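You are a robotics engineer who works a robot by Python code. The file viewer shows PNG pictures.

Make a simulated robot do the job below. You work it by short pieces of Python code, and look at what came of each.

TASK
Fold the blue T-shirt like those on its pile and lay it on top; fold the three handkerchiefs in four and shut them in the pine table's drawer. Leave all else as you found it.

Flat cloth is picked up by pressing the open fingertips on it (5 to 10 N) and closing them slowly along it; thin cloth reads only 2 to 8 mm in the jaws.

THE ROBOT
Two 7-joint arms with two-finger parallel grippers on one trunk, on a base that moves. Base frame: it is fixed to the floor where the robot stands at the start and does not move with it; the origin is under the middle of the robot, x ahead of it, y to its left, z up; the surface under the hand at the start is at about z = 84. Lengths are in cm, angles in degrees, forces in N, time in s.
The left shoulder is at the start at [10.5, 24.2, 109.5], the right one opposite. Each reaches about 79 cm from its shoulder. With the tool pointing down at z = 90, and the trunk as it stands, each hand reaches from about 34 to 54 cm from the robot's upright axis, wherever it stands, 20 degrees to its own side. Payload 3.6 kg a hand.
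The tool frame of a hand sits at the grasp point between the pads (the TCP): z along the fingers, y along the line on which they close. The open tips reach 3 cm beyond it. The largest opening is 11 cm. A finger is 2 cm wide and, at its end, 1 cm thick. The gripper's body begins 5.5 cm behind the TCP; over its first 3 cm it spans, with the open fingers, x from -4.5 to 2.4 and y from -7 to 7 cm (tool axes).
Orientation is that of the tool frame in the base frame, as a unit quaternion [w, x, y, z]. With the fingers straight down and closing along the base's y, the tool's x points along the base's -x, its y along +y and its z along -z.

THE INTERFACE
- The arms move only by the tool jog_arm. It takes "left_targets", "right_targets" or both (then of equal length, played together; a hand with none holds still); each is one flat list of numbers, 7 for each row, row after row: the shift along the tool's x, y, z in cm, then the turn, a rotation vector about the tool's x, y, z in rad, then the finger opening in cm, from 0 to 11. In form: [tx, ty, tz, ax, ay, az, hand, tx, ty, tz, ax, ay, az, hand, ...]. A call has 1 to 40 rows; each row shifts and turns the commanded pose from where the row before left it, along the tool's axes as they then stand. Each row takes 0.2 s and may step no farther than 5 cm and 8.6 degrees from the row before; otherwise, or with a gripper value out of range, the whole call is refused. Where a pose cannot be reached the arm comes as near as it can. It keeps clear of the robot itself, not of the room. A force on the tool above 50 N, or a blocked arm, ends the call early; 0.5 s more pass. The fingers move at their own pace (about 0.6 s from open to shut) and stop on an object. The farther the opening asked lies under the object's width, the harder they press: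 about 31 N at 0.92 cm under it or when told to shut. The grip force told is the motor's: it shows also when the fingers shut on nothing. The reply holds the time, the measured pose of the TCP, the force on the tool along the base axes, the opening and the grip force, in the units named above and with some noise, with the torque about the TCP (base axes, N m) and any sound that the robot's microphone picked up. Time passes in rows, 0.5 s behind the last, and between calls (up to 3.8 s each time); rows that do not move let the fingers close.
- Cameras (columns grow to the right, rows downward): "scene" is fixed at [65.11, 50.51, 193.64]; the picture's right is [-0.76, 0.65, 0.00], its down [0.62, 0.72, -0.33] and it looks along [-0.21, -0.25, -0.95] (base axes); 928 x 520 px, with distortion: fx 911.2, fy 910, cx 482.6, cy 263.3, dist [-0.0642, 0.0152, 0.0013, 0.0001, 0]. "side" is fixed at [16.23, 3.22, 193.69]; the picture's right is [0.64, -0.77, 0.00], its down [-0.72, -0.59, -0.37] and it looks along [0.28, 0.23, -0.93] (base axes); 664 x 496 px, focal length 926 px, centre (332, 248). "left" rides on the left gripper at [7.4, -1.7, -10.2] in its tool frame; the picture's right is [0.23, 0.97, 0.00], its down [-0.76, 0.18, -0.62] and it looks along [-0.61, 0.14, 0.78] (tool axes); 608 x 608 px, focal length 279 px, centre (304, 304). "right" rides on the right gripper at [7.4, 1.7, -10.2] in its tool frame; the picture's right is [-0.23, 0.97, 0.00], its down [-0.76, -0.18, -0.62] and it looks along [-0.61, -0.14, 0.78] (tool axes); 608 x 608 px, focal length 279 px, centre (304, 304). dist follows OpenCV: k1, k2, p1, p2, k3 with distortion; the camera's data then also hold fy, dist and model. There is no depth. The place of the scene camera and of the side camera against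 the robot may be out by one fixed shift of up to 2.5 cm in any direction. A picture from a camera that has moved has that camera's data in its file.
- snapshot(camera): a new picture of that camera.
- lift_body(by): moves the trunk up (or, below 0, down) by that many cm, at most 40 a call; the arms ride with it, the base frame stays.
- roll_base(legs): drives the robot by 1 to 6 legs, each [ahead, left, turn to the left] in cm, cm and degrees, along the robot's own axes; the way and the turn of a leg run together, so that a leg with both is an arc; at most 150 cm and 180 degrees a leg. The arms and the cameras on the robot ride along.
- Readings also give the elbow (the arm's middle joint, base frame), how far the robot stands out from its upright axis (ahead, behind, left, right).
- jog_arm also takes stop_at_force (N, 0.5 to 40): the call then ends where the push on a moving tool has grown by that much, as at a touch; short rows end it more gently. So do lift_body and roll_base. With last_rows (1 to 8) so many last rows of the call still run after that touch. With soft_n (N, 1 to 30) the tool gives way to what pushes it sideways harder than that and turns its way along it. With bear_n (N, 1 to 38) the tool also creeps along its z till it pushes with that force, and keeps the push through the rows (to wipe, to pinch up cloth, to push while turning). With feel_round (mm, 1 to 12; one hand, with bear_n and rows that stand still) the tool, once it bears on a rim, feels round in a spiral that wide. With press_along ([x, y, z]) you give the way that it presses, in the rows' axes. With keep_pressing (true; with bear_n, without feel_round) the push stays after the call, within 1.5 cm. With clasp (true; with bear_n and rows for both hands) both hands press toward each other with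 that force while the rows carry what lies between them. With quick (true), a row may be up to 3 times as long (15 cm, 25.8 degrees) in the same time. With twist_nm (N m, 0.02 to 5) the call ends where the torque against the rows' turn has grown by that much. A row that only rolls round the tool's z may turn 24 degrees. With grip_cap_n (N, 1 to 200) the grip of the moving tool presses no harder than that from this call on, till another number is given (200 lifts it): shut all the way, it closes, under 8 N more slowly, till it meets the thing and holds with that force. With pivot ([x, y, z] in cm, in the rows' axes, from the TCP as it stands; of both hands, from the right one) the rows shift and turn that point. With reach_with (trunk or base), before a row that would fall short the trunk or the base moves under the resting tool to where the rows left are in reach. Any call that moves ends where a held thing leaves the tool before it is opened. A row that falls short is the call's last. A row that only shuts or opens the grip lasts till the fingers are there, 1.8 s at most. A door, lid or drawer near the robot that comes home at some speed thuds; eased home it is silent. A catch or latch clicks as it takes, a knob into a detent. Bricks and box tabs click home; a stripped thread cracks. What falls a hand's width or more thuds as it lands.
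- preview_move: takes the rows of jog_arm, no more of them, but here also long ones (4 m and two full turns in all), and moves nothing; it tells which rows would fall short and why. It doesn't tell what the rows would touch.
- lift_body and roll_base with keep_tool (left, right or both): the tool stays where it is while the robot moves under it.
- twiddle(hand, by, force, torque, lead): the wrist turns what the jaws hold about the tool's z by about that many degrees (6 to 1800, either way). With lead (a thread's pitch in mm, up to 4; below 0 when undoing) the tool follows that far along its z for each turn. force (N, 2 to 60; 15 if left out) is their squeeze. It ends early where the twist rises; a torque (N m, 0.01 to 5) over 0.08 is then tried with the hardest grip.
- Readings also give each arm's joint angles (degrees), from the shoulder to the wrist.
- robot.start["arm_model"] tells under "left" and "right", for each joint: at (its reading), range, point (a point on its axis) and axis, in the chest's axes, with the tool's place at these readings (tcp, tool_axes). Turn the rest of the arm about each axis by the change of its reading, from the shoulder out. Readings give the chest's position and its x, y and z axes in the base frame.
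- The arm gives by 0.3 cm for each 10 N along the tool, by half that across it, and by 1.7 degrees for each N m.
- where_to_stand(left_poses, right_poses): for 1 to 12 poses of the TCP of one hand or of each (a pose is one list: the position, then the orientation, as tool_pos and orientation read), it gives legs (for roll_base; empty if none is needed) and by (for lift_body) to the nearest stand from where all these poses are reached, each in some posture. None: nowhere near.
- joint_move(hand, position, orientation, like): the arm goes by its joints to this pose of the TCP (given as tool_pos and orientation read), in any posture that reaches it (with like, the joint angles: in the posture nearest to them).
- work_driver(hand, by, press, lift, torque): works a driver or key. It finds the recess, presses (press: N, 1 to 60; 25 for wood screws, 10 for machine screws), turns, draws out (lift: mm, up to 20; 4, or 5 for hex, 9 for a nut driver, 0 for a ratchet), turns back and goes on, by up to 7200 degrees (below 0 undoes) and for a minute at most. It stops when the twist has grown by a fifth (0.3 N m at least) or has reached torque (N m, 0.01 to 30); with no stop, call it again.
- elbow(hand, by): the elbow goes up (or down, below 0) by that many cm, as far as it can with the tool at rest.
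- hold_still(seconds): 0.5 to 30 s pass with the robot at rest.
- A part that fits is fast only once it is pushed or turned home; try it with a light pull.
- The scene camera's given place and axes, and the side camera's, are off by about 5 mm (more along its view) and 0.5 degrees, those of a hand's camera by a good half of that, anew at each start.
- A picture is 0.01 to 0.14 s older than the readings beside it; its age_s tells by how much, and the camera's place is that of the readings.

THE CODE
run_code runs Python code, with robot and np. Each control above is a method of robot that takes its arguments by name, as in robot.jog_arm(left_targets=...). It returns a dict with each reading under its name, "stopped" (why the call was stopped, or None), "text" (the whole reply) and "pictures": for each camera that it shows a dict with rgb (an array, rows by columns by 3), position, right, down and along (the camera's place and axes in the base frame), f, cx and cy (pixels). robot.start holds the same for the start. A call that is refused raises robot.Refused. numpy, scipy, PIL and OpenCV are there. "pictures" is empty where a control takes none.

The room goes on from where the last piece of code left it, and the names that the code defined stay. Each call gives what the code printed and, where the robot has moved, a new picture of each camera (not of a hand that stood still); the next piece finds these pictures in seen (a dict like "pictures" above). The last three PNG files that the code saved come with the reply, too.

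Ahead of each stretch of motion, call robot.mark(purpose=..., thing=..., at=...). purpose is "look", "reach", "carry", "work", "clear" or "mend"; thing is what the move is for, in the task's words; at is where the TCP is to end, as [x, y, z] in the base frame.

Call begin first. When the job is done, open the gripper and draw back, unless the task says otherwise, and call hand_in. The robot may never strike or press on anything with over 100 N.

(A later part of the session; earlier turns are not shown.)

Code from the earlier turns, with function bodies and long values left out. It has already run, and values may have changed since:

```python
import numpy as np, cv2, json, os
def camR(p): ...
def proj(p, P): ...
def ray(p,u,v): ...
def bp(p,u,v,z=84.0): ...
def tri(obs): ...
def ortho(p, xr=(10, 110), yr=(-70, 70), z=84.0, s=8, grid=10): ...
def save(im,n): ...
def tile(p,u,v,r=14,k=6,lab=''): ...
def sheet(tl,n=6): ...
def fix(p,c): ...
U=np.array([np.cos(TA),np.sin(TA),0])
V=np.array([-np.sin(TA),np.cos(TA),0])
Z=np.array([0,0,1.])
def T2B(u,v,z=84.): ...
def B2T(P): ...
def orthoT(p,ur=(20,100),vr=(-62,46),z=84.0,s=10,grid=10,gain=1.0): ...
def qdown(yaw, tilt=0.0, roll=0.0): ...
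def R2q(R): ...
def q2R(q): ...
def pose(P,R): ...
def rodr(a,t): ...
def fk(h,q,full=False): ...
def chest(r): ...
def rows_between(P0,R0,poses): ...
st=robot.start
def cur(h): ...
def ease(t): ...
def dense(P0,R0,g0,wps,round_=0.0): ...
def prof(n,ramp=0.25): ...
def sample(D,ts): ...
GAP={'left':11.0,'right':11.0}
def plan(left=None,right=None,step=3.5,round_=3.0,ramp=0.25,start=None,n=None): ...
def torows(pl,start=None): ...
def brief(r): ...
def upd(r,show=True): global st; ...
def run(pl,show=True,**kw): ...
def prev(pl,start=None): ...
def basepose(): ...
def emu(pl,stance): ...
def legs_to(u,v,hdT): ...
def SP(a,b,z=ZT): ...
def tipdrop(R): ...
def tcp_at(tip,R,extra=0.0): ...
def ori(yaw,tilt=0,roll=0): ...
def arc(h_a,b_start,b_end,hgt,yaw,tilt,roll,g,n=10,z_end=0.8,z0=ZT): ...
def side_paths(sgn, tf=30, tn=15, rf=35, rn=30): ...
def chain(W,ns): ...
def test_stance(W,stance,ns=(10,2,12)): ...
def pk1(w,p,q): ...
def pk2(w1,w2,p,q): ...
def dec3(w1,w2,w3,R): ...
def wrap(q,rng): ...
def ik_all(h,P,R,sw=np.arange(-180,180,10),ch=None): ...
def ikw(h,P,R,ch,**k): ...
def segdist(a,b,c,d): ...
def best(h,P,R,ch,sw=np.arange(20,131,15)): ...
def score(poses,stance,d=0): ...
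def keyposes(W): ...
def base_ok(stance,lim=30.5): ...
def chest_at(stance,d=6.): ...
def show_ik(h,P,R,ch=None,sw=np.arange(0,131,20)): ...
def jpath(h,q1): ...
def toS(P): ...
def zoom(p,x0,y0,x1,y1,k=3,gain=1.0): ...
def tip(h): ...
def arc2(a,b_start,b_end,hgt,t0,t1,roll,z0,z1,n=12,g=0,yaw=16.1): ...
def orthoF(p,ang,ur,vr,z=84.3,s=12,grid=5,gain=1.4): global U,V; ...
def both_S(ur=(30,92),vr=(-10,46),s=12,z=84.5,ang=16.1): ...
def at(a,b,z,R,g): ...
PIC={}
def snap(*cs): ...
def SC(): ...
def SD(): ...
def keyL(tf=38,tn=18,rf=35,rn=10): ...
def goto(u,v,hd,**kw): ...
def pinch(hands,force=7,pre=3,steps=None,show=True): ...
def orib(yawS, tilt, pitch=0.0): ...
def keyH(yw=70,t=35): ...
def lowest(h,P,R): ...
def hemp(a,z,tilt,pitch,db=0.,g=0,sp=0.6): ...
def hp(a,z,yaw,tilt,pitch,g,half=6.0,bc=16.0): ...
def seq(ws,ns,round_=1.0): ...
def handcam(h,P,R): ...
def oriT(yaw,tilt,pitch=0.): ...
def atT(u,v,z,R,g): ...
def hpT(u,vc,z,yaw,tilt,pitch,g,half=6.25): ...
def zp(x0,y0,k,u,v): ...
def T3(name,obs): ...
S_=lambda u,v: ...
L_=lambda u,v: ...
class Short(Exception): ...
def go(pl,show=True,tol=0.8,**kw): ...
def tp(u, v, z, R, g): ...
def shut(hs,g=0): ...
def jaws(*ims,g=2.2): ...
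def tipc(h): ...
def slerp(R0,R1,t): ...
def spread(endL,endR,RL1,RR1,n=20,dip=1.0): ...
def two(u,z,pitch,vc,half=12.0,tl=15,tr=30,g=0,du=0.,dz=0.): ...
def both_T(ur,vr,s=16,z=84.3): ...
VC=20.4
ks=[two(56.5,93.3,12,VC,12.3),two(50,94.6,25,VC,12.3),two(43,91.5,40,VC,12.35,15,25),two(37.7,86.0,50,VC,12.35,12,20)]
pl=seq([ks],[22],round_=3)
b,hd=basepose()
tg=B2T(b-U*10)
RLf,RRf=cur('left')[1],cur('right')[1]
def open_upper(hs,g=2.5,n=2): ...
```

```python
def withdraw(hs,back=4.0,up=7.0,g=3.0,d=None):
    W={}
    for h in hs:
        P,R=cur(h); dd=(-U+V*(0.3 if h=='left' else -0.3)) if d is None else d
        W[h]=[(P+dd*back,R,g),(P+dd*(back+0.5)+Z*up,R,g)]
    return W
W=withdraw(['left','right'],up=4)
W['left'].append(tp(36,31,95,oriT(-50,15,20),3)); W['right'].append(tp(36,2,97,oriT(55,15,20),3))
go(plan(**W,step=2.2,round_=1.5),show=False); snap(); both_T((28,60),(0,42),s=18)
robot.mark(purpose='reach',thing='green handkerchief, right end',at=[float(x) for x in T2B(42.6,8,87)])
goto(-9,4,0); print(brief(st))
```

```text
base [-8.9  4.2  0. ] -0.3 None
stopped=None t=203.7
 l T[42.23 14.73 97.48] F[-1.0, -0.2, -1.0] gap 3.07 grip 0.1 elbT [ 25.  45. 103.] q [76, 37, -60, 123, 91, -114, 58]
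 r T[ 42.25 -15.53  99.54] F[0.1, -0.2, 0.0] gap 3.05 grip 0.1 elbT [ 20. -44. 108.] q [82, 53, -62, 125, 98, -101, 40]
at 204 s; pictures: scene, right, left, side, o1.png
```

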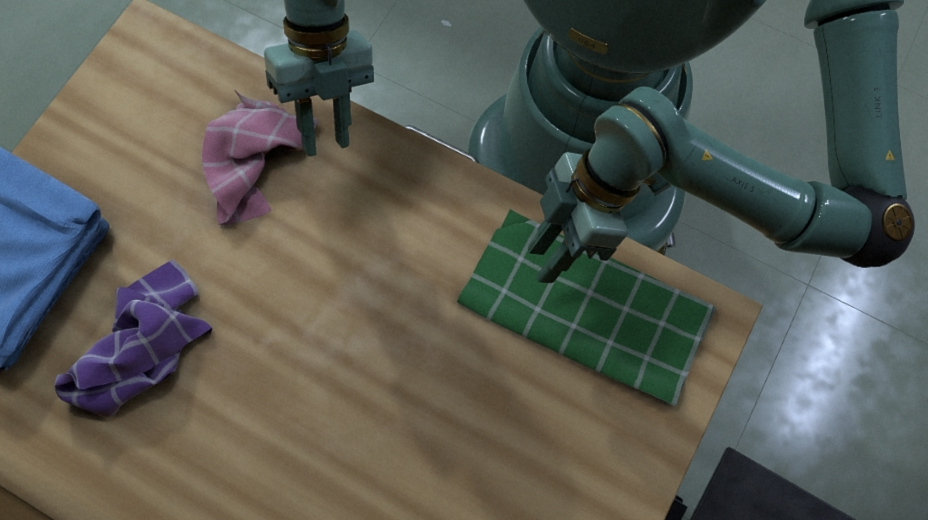

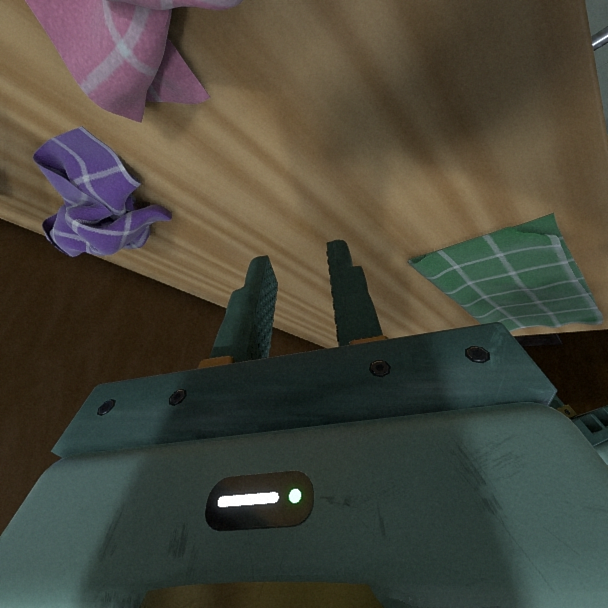

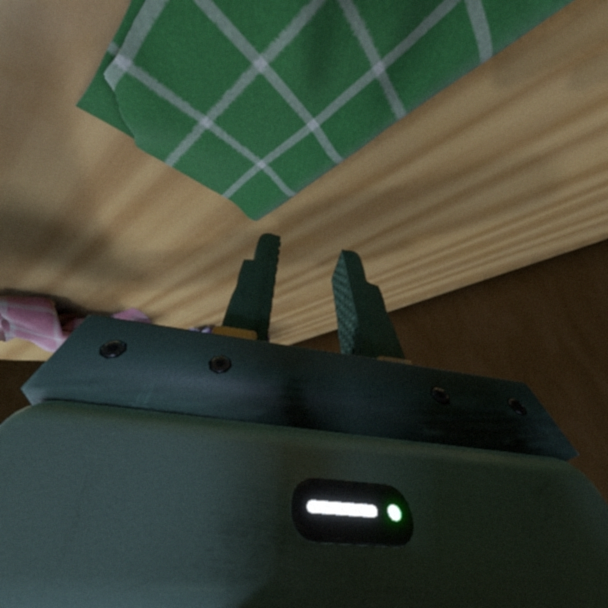

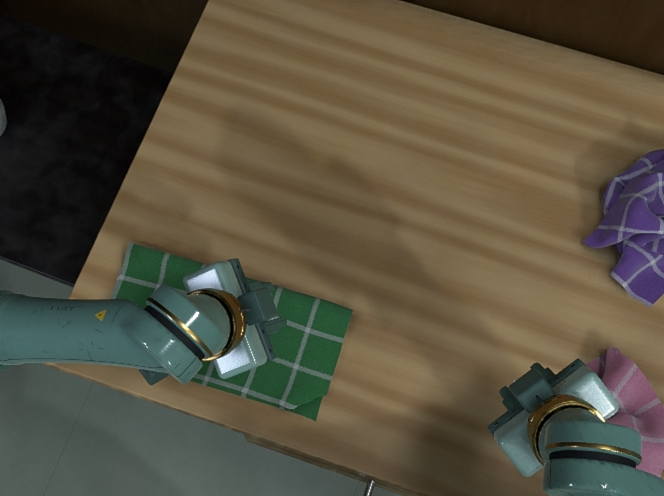

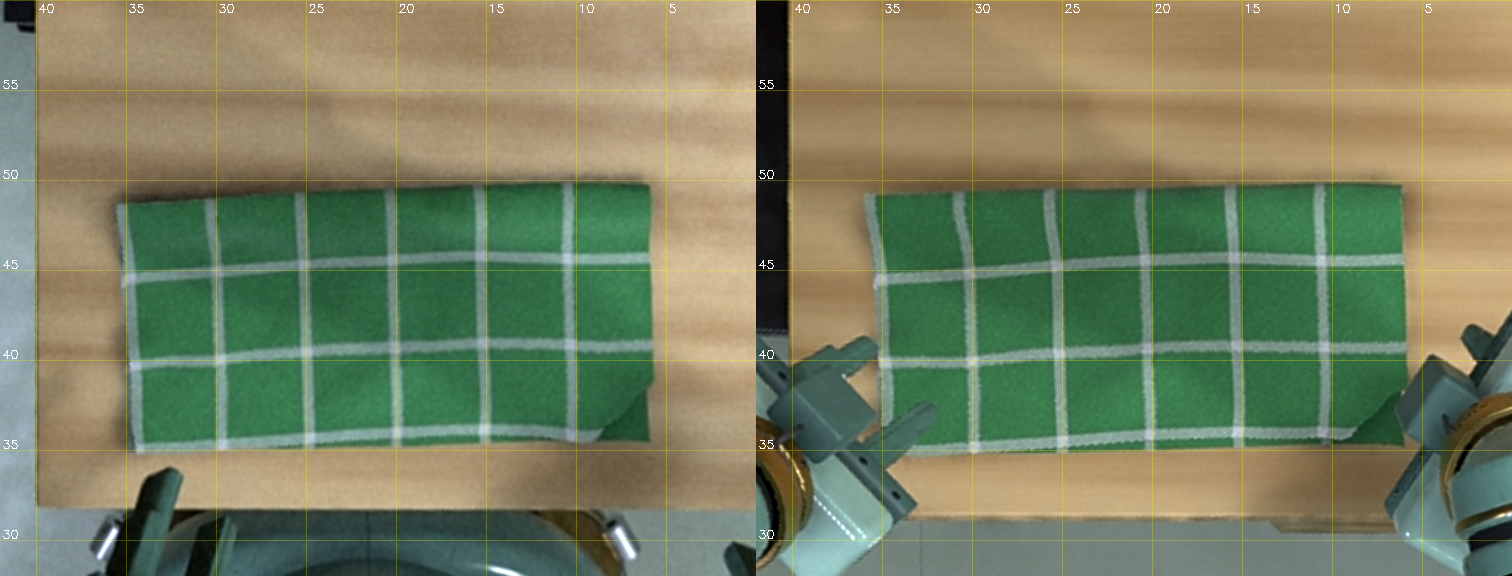

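```python
R2=oriT(0,10)
go(plan(left=[atT(42.7,8.5,90,R2,3),atT(42.7,8.0,85.0,R2,3)],step=2.0,round_=2),show=False)
pinch(['left'],7); print(B2T(tip('left')))
robot.mark(purpose='work',thing='green handkerchief, second fold',at=[float(x) for x in T2B(42.5,33,88)])
def rollT(r,t=10): return rodr(U,np.radians(r))@oriT(0,t)
go(plan(left=[atT(42.7,10.5,90,rollT(-5),0),atT(42.7,16,94.5,rollT(-12),0),atT(42.6,20,95,rollT(-18),0)],step=1.5,round_=2)); snap('scene','side','left'); both_T((28,60),(0,42),s=18)
```

```text
stopped=None t=209.9
 l T[42.11  7.95 87.44] F[0.5, -0.5, 5.4] gap 0.00 grip 17.6 elbT [ 29.  35. 103.] q [81, 19, -78, 98, 100, -116, 114]
 r T[ 42.19 -15.47  99.6 ] F[0.3, -0.4, 0.4] gap 3.05 grip 0.1 elbT [ 20. -44. 108.] q [82, 53, -62, 125, 98, -101, 40]
[42.63045167  7.92366059 84.33907914]
stopped=None t=213.1
 l T[42.18 20.88 97.98] F[-1.1, -0.6, -0.8] gap 0.00 grip 17.8 elbT [ 23.  49. 107.] q [81, 46, -59, 112, 117, -109, 96]
 r T[ 42.22 -15.46  99.59] F[0.7, -0.5, 0.1] gap 3.05 grip 0.0 elbT [ 20. -44. 108.] q [82, 53, -62, 125, 98, -101, 40]
at 213 s; pictures: scene, left, side, o1.png
```

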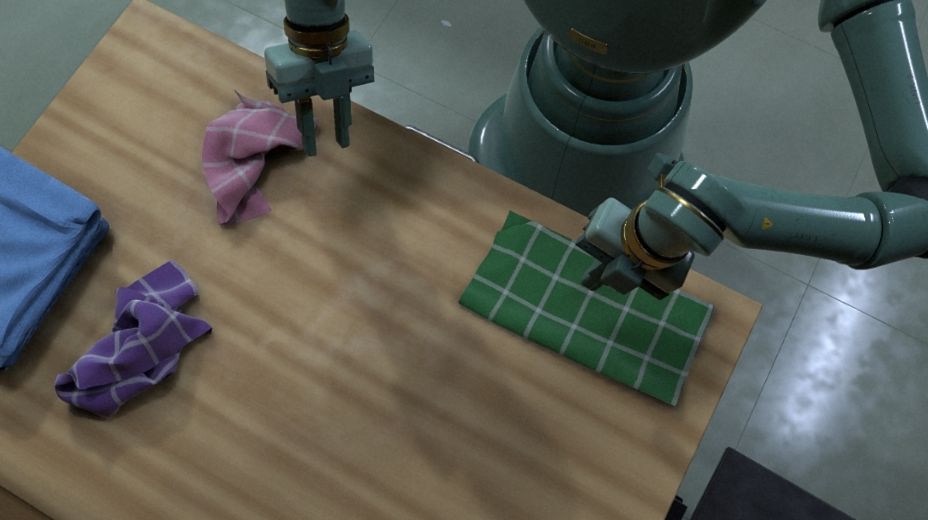

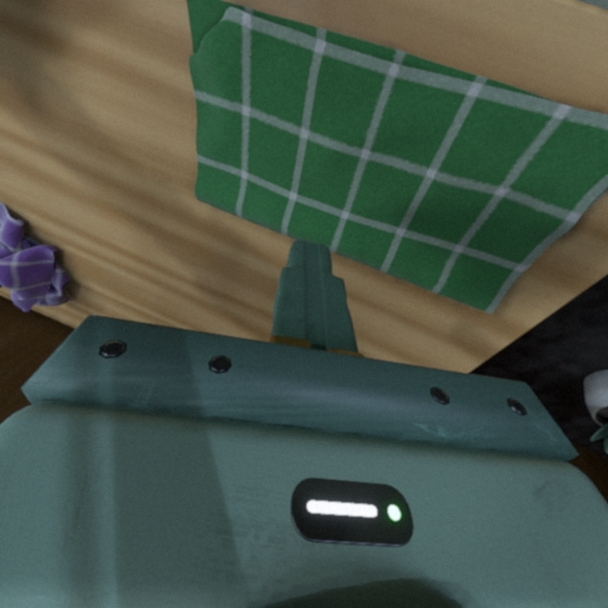

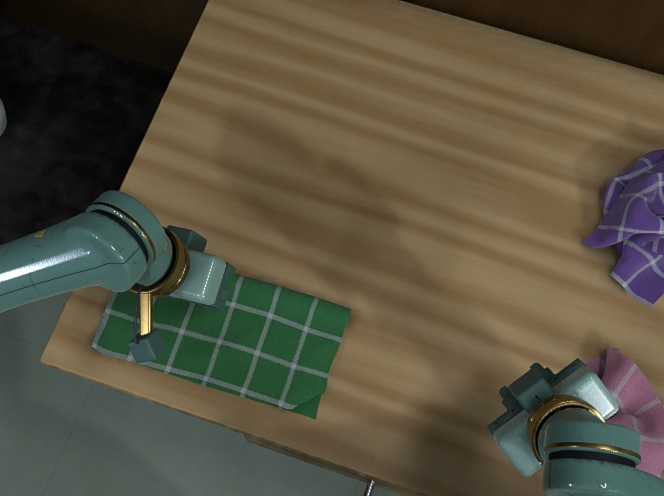

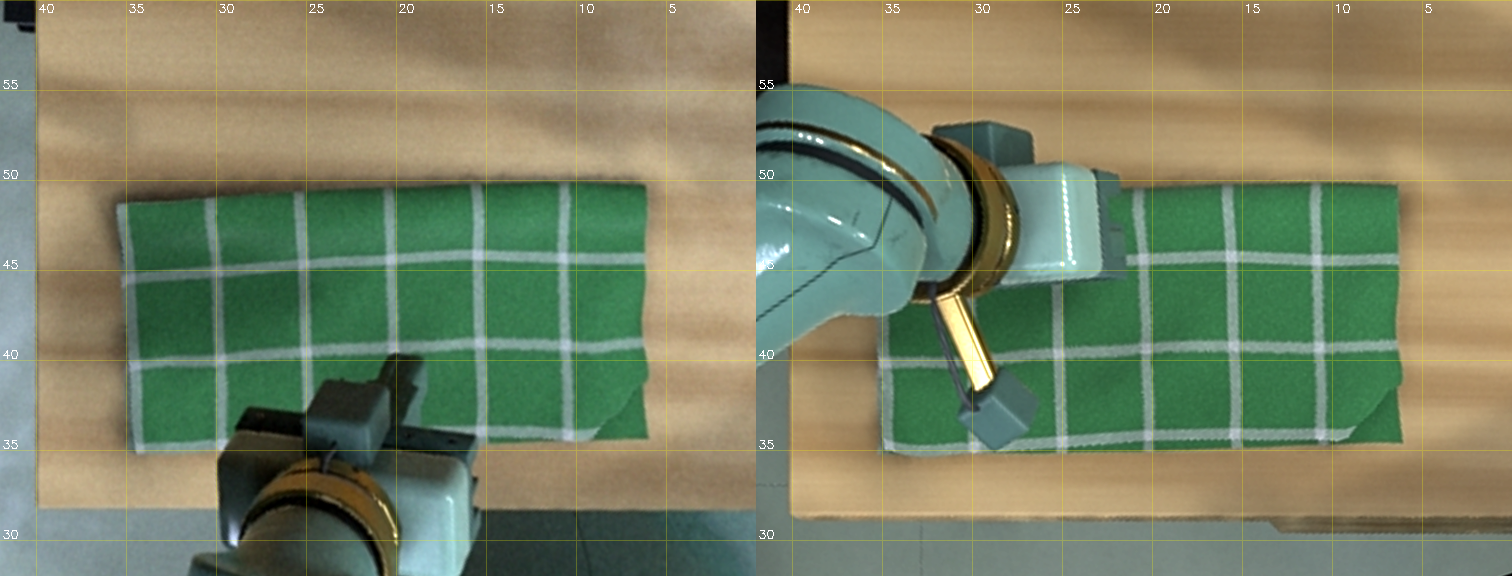

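```python
ZC={'left':84.38,'right':84.02}
def pinch(hands,force=7,pre=5,steps=None,show=True,need=True):
    kw={}; d=np.mean([cur(h)[1].T@(-Z) for h in hands],0); d/=np.linalg.norm(d)
    n=steps or max(2,int(np.ceil(max(GAP[h] for h in hands)/0.5)))
    for h in hands:
        gs=[GAP[h]]*pre+list(np.linspace(GAP[h],0,n+1)[1:])+[0]
        kw[h+'_targets']=[float(x) for g in gs for x in (0,0,0,0,0,0,g)]
    r=upd(robot.jog_arm(bear_n=force,press_along=[float(x) for x in d],**kw),show)
    for h in hands: GAP[h]=0.0
    if need and any(r[h+'_finger_gap']<0.08 for h in hands): raise Short('nothing in the jaws')
    return r
robot.mark(purpose='mend',thing='green handkerchief, right end',at=[float(x) for x in T2B(42.6,8.3,87)])
go(plan(left=[atT(42.7,9,90,R2,3),atT(42.7,8.4,85.4,R2,3)],step=2.5,round_=2),show=False)
go(plan(left=[atT(42.7,8.4,ZC['left']-0.05,R2,3)],n=3),stop_at_force=5); snap('left'); a=PIC['left']['rgb'].copy()
pinch(['left'],7,need=False); print(B2T(tip('left'))); snap('left'); jaws(a,PIC['left']['rgb'],g=1.8)
```

```text
stopped=None t=216.1
 l T[42.19  8.42 87.44] F[0.2, 0.0, 1.0] gap 3.00 grip 0.3 elbT [ 29.  36. 104.] q [82, 19, -79, 98, 101, -115, 114]
 r T[ 42.22 -15.45  99.61] F[0.4, -0.5, 0.0] gap 3.05 grip 0.1 elbT [ 20. -44. 108.] q [82, 53, -62, 125, 98, -101, 40]
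stopped=None t=219.9
 l T[42.18  8.39 87.41] F[-1.2, 0.9, 6.1] gap 0.17 grip 30.3 elbT [ 29.  36. 104.] q [82, 19, -80, 98, 102, -115, 114]
 r T[ 42.17 -15.45  99.62] F[0.5, -0.5, -0.1] gap 3.05 grip 0.1 elbT [ 20. -44. 108.] q [82, 53, -62, 125, 98, -101, 40]
[42.67872496  8.40218957 84.31560923]
at 220 s; pictures: scene, left, side, o1.png
```

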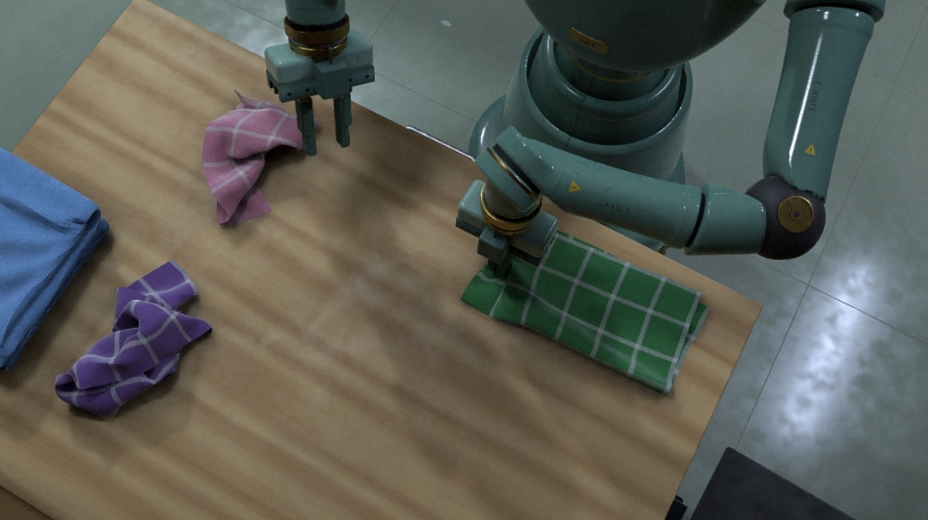

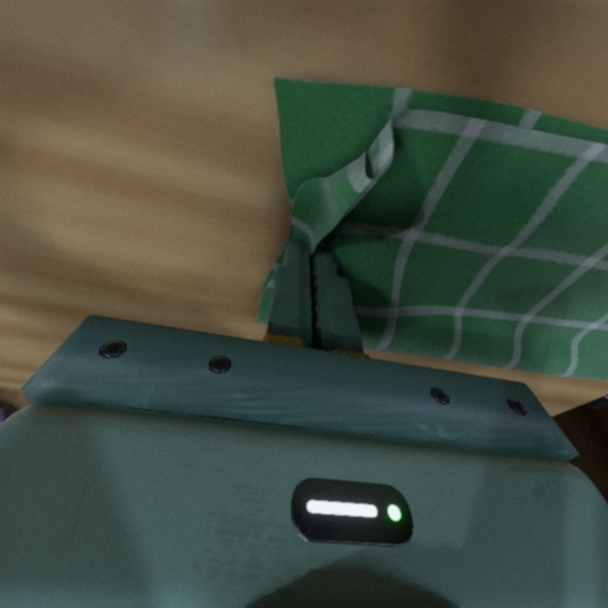

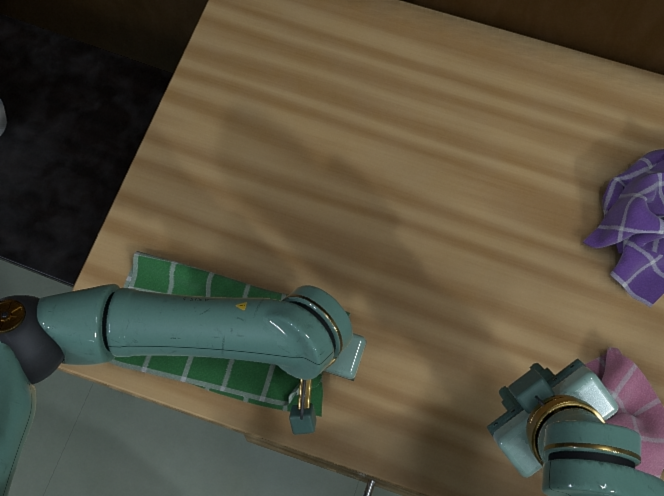

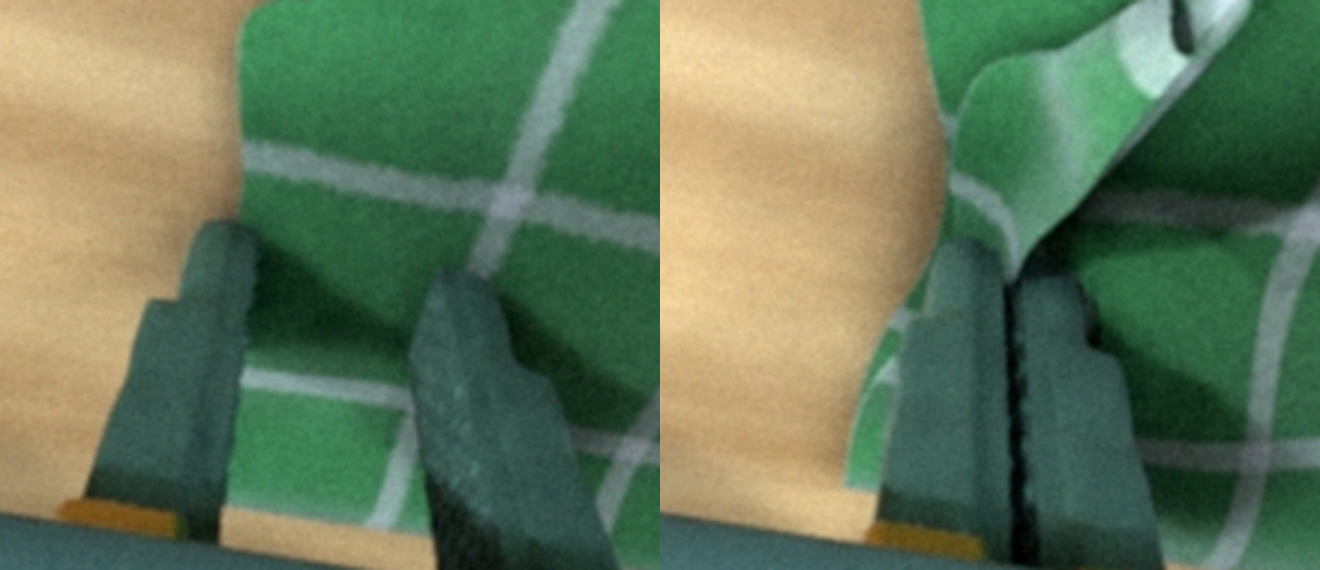

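```python
robot.mark(purpose='work',thing='green handkerchief, second fold',at=[float(x) for x in T2B(42.5,33,88)])
go(plan(left=[atT(42.7,9.2,88,R2,0)],n=4)); snap('scene','side','left','right'); both_T((28,60),(0,42),s=18)
save(np.hstack([zoom(PIC['left'],180,40,480,340,3,1.8),zoom(PIC['right'],400,170,608,340,5,1.8)[:850,:1000].copy()[:,:][...,:][ :850].repeat(1,0)][:1]),'o2.png'); save(zoom(PIC['right'],400,170,608,340,5,1.8),'o3.png')
```

```text
stopped=None t=221.0
 l T[42.18  9.27 90.81] F[-0.2, 0.1, -0.6] gap 0.17 grip 30.0 elbT [ 30.  37. 106.] q [87, 21, -79, 101, 107, -117, 116]
 r T[ 42.22 -15.46  99.62] F[0.2, -0.3, 0.1] gap 3.05 grip 0.1 elbT [ 20. -44. 108.] q [82, 53, -62, 125, 98, -101, 40]
at 221 s; pictures: scene, left, side, o1.png, o2.png, o3.png
```

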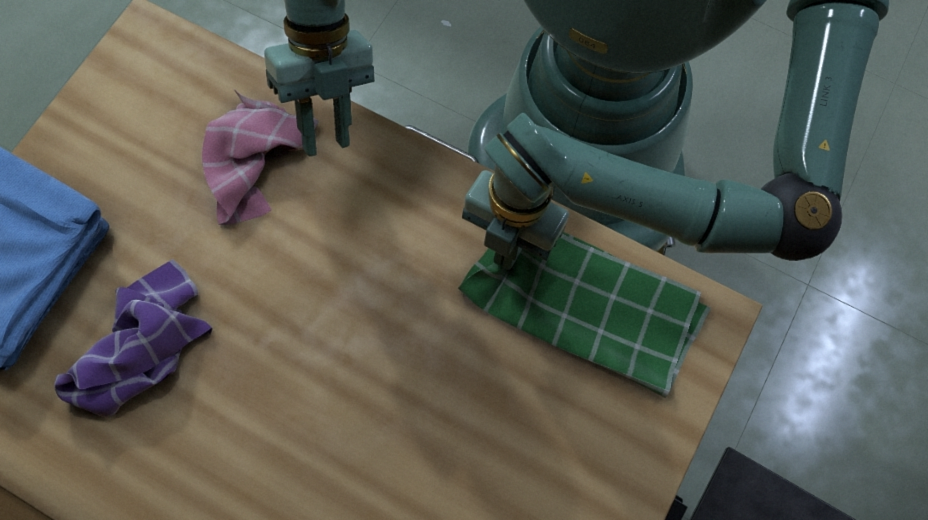

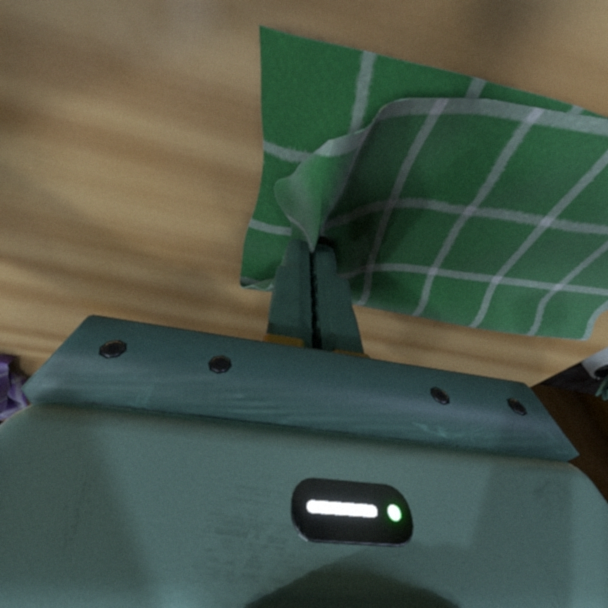

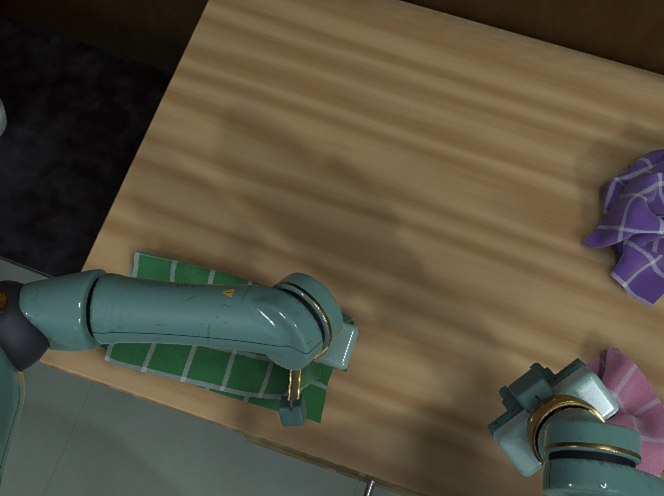

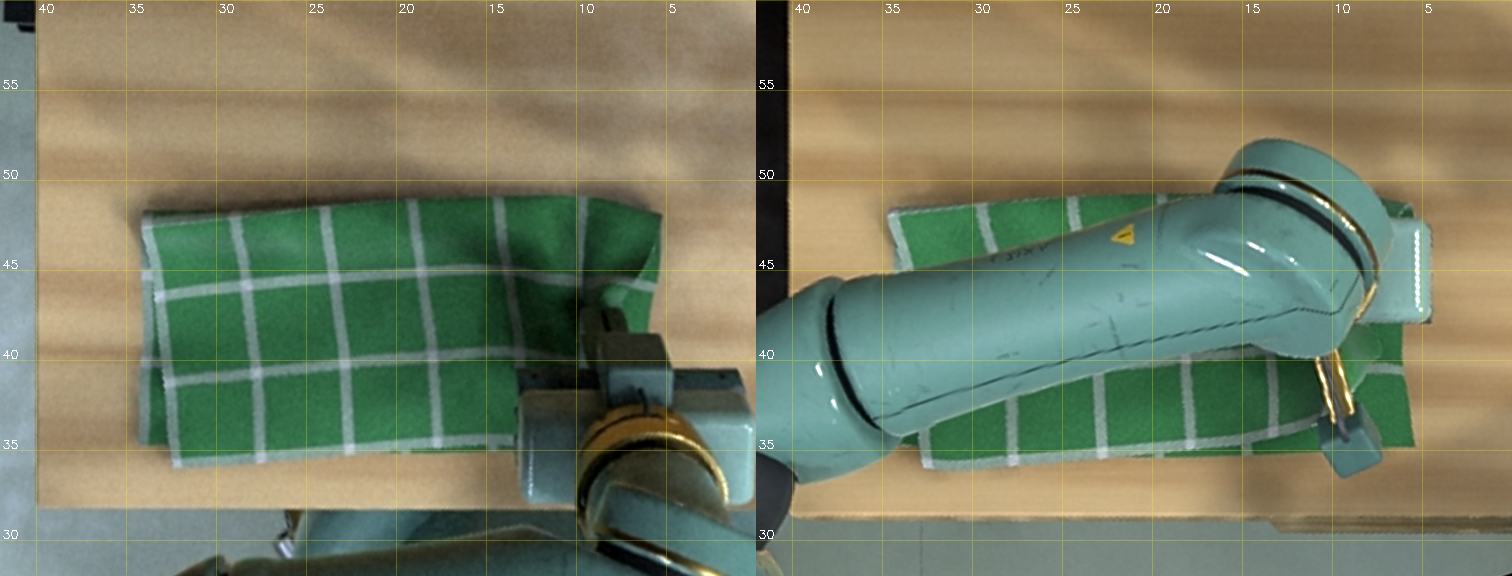

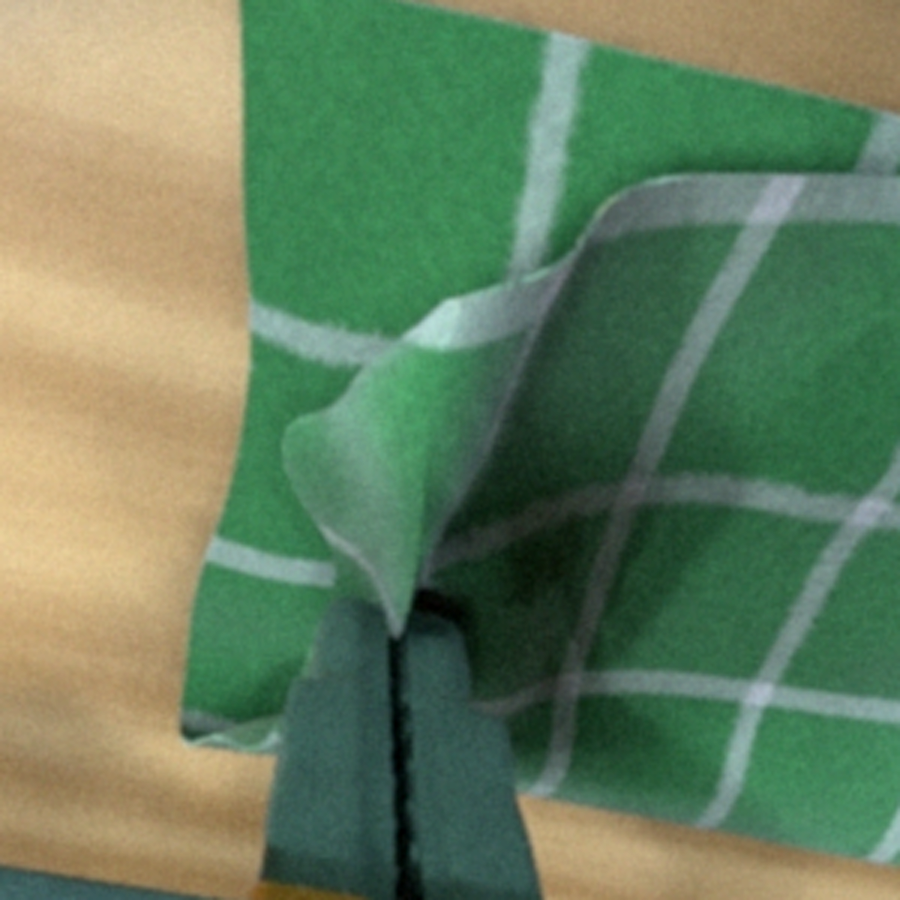

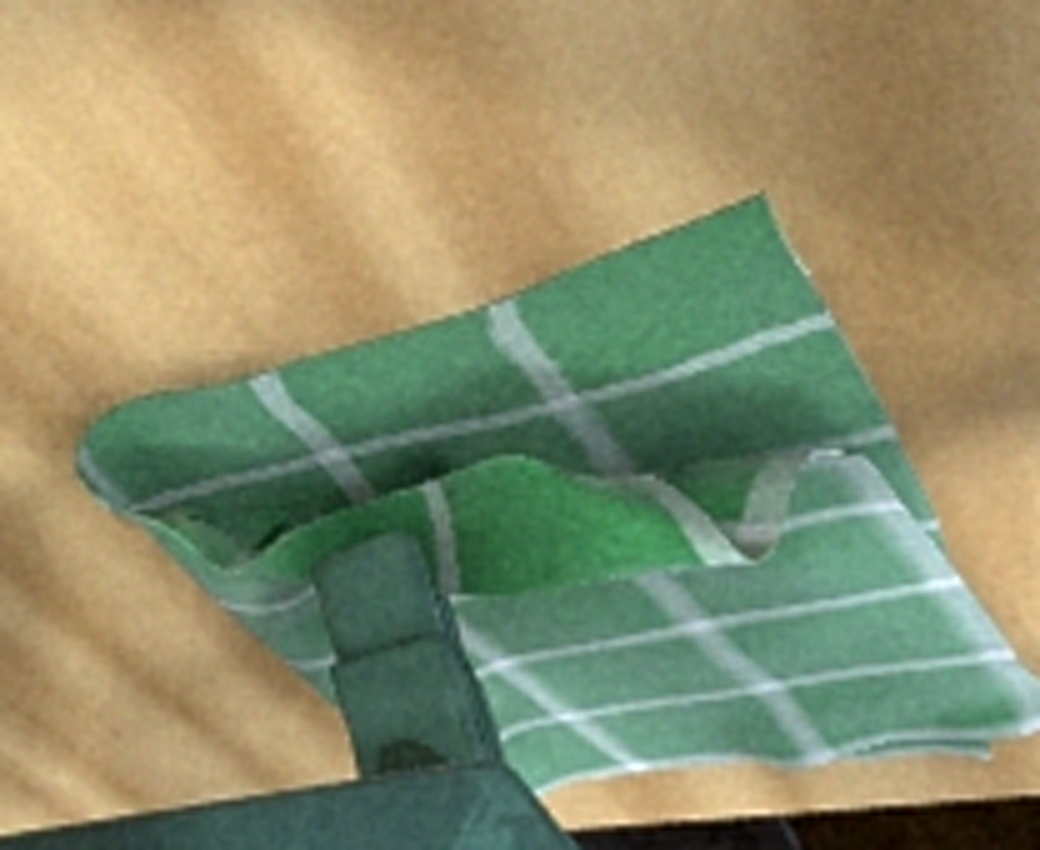

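```python
robot.mark(purpose='mend',thing='green handkerchief, top layer',at=[float(x) for x in T2B(43,7.5,88)])
Rr=rollT(12)
go(plan(left=[atT(42.9,8.0,86.8,rollT(8),0),atT(42.9,7.6,85.3,Rr,0)],n=4),show=False)
go(plan(left=[atT(42.9,7.2,85.5,Rr,3),atT(42.9,5.5,85.6,Rr,4),atT(42.5,6,90,R2,3),atT(39,22,91,R2,0.6)],step=2.0,round_=1.5)); snap('scene','side','left','right'); both_T((28,60),(0,42),s=18); save(zoom(PIC['right'],400,170,608,340,5,1.8),'o3.png')
```

```text
stopped=None t=225.4
 l T[38.47 21.97 94.12] F[-0.1, 0.0, -0.4] gap 0.70 grip 0.1 elbT [ 24.  48. 108.] q [87, 45, -74, 120, 115, -119, 112]
 r T[ 42.21 -15.44  99.6 ] F[0.4, -0.7, 0.5] gap 3.05 grip 0.0 elbT [ 20. -44. 108.] q [82, 53, -62, 125, 98, -101, 40]
at 225 s; pictures: scene, left, side, o1.png, o3.png
```

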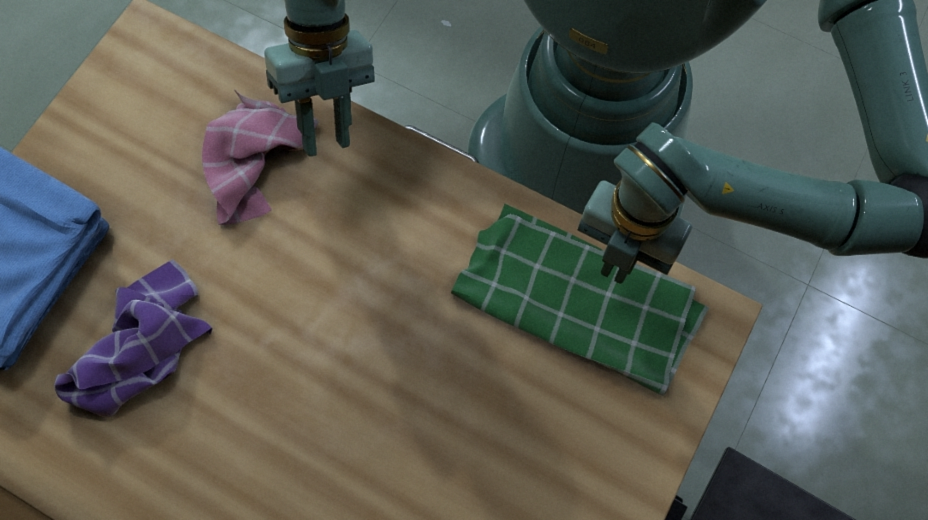

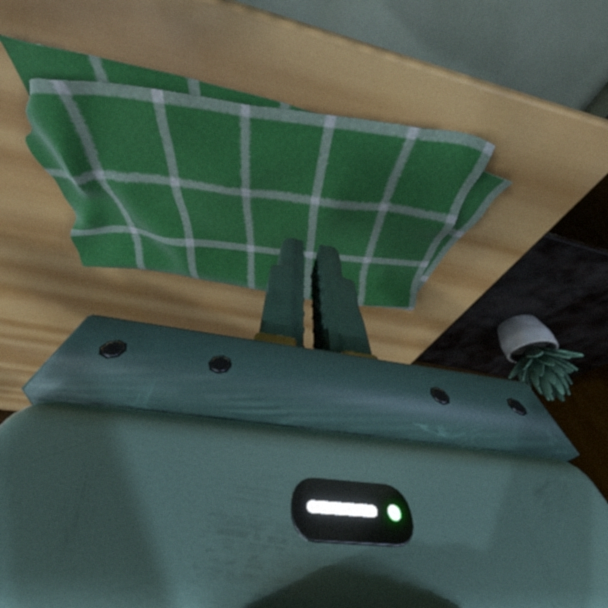

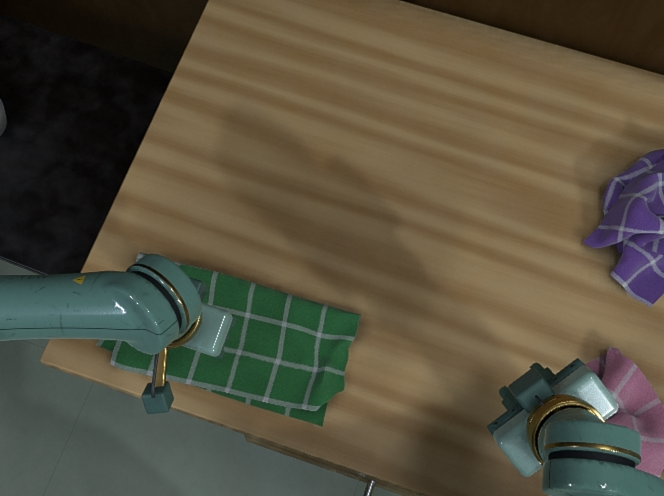

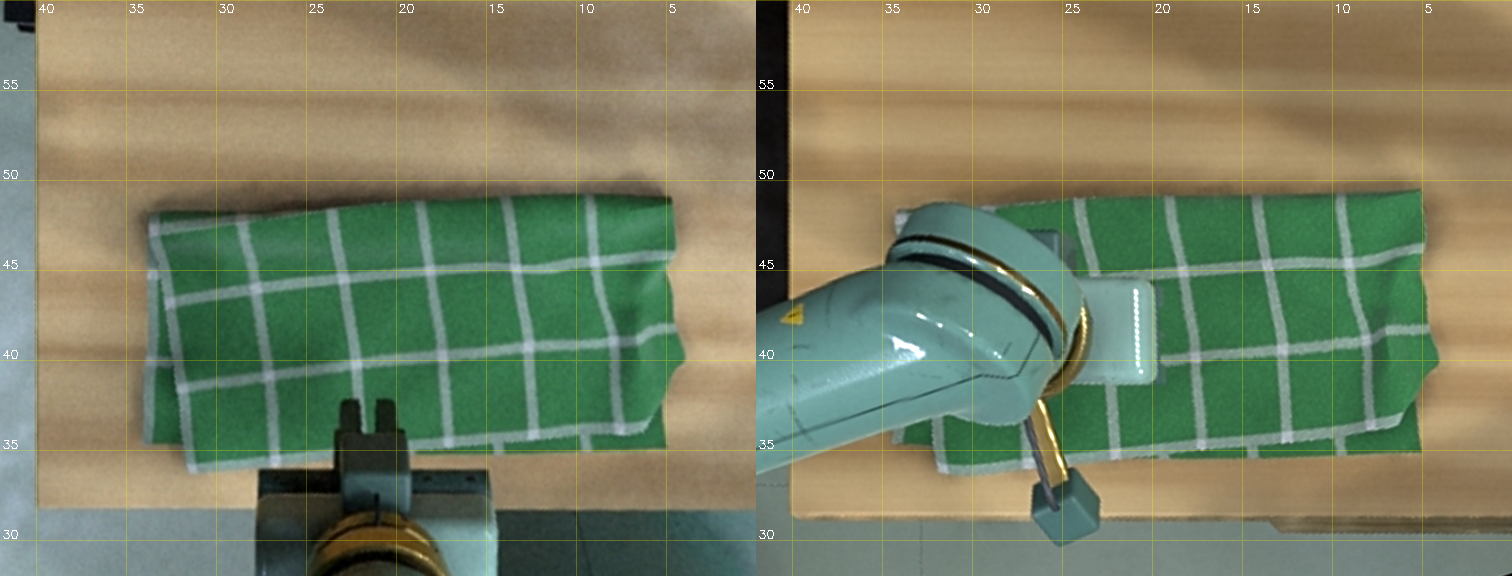

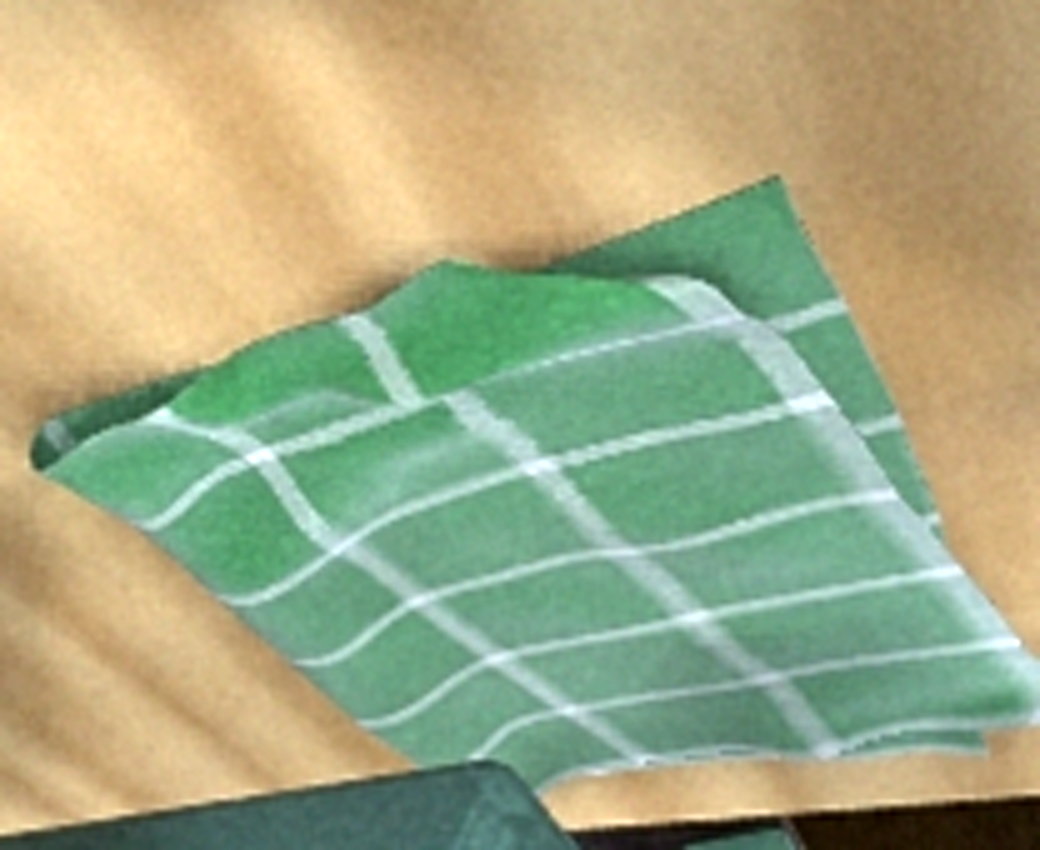

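```python
def drag(h,d,force=2.5,n=5,pre=3):
    P,R=cur(h); s=R.T@np.array(d)/n; g=GAP[h]
    rows=[0,0,0,0,0,0,g]*pre+[s[0],s[1],s[2],0,0,0,g]*n
    return upd(robot.jog_arm(bear_n=force,press_along=[float(x) for x in R.T@(-Z)],**{h+'_targets':[float(x) for x in rows]}))
robot.mark(purpose='mend',thing='green handkerchief, top layer',at=[float(x) for x in T2B(37.5,31,87.4)])
go(plan(left=[atT(36.8,28,87,R2,0.6),atT(36.8,28.5,84.55,R2,0.6)],step=1.8,round_=1),show=False)
drag('left',U*1.2+V*2.4); snap('scene','side','left','right'); both_T((28,60),(0,42),s=18); save(zoom(PIC['right'],400,170,608,340,5,1.8),'o3.png')
```

```text
stopped=None t=229.1
 l T[37.43 30.79 87.43] F[-0.4, -1.1, 2.9] gap 0.59 grip 0.0 elbT [ 17.  54. 106.] q [73, 60, -70, 121, 101, -106, 92]
 r T[ 42.19 -15.46  99.62] F[0.3, -0.6, 0.3] gap 3.05 grip 0.0 elbT [ 20. -44. 108.] q [82, 53, -62, 125, 98, -101, 40]
at 229 s; pictures: scene, left, side, o1.png, o3.png
```

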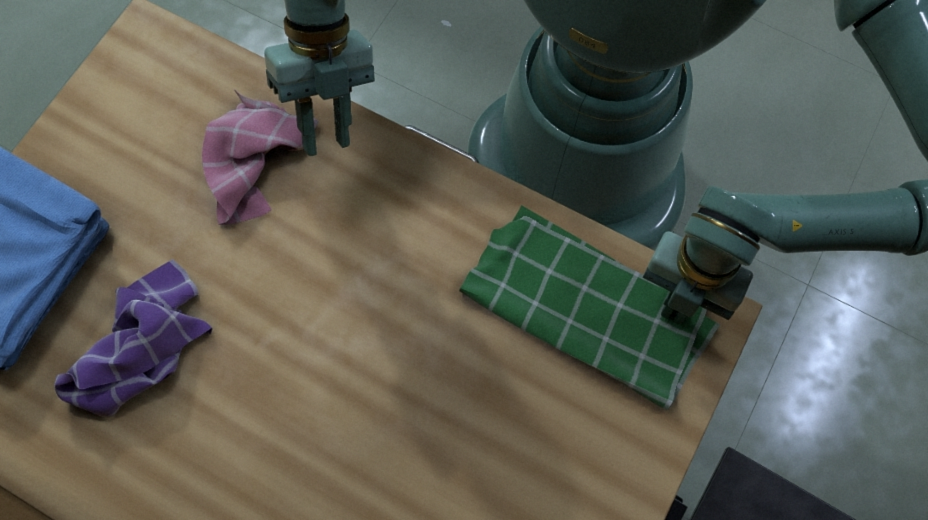

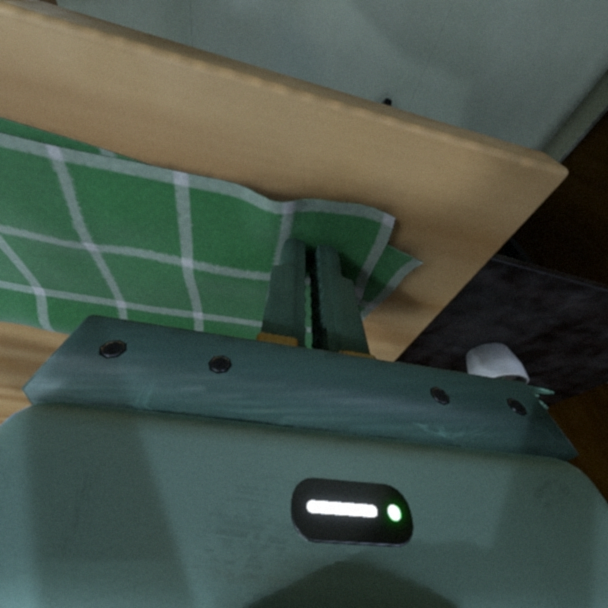

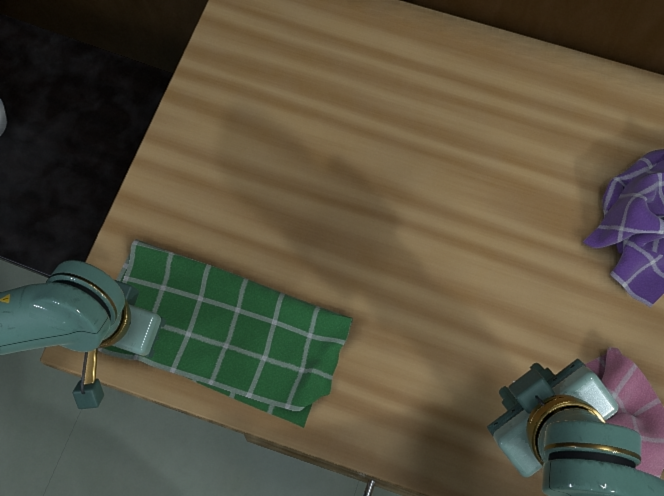

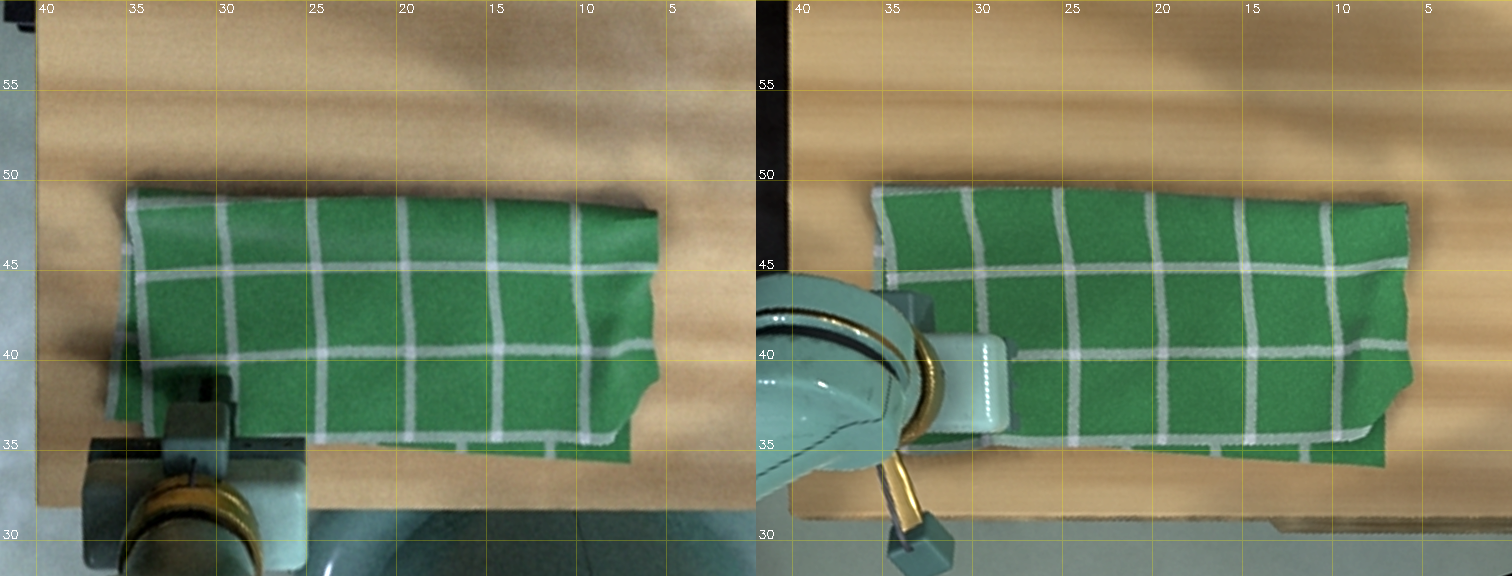

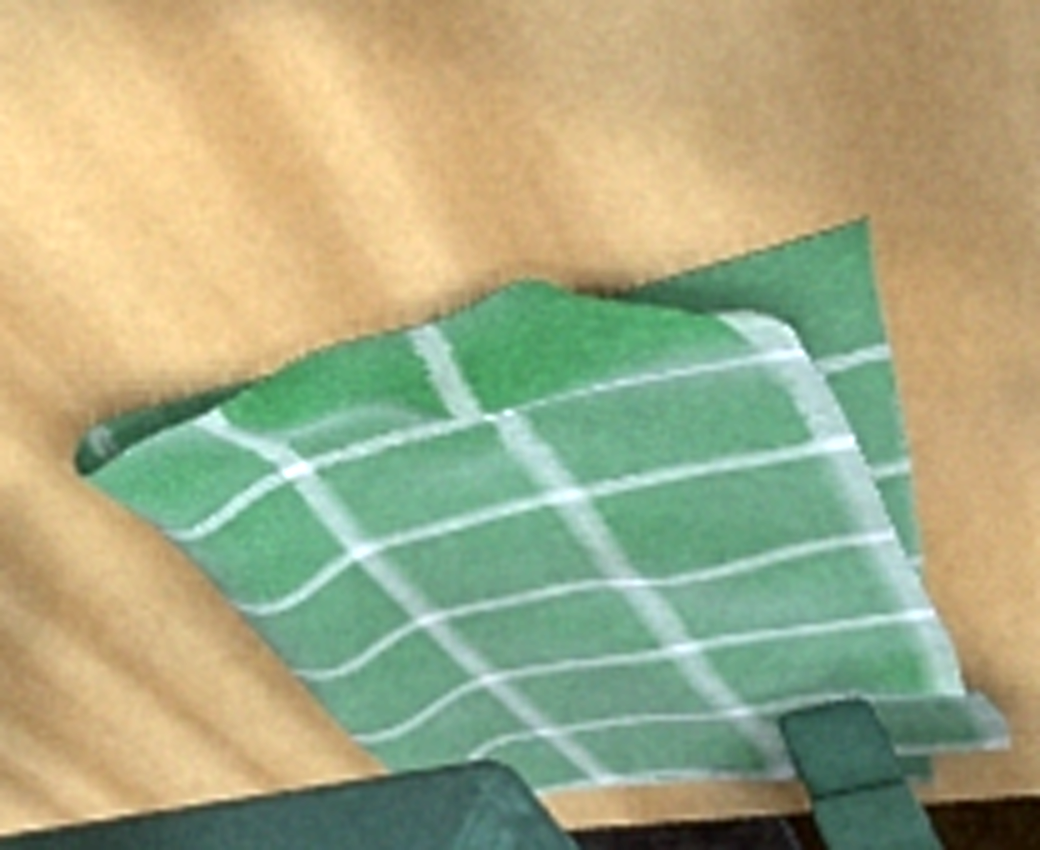

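```python
robot.mark(purpose='mend',thing='green handkerchief, left corner',at=[float(x) for x in T2B(36,32.5,87.4)])
Rp=oriT(45,0)
pl=plan(left=[atT(37.5,31,87.5,oriT(8,8),1.2),atT(36.2,32.4,87.2,Rp,2.8)],step=2.5,round_=1.5)
go(pl); snap('scene','side','left'); save(np.hstack([orthoT(PIC[c_],(30,44),(26,40),84.4,36,2,1.6) for c_ in ('left','scene','side')]),'o1.png')
```

```text
stopped=None t=231.6
 l T[36.19 32.54 90.05] F[0.2, 0.1, -0.1] gap 2.88 grip 0.1 elbT [ 17.  54. 109.] q [83, 62, -76, 118, 118, -112, 136]
 r T[ 42.22 -15.45  99.6 ] F[0.7, -0.5, -0.1] gap 3.05 grip 0.1 elbT [ 20. -44. 108.] q [82, 53, -62, 125, 98, -101, 40]
at 232 s; pictures: scene, left, side, o1.png
```

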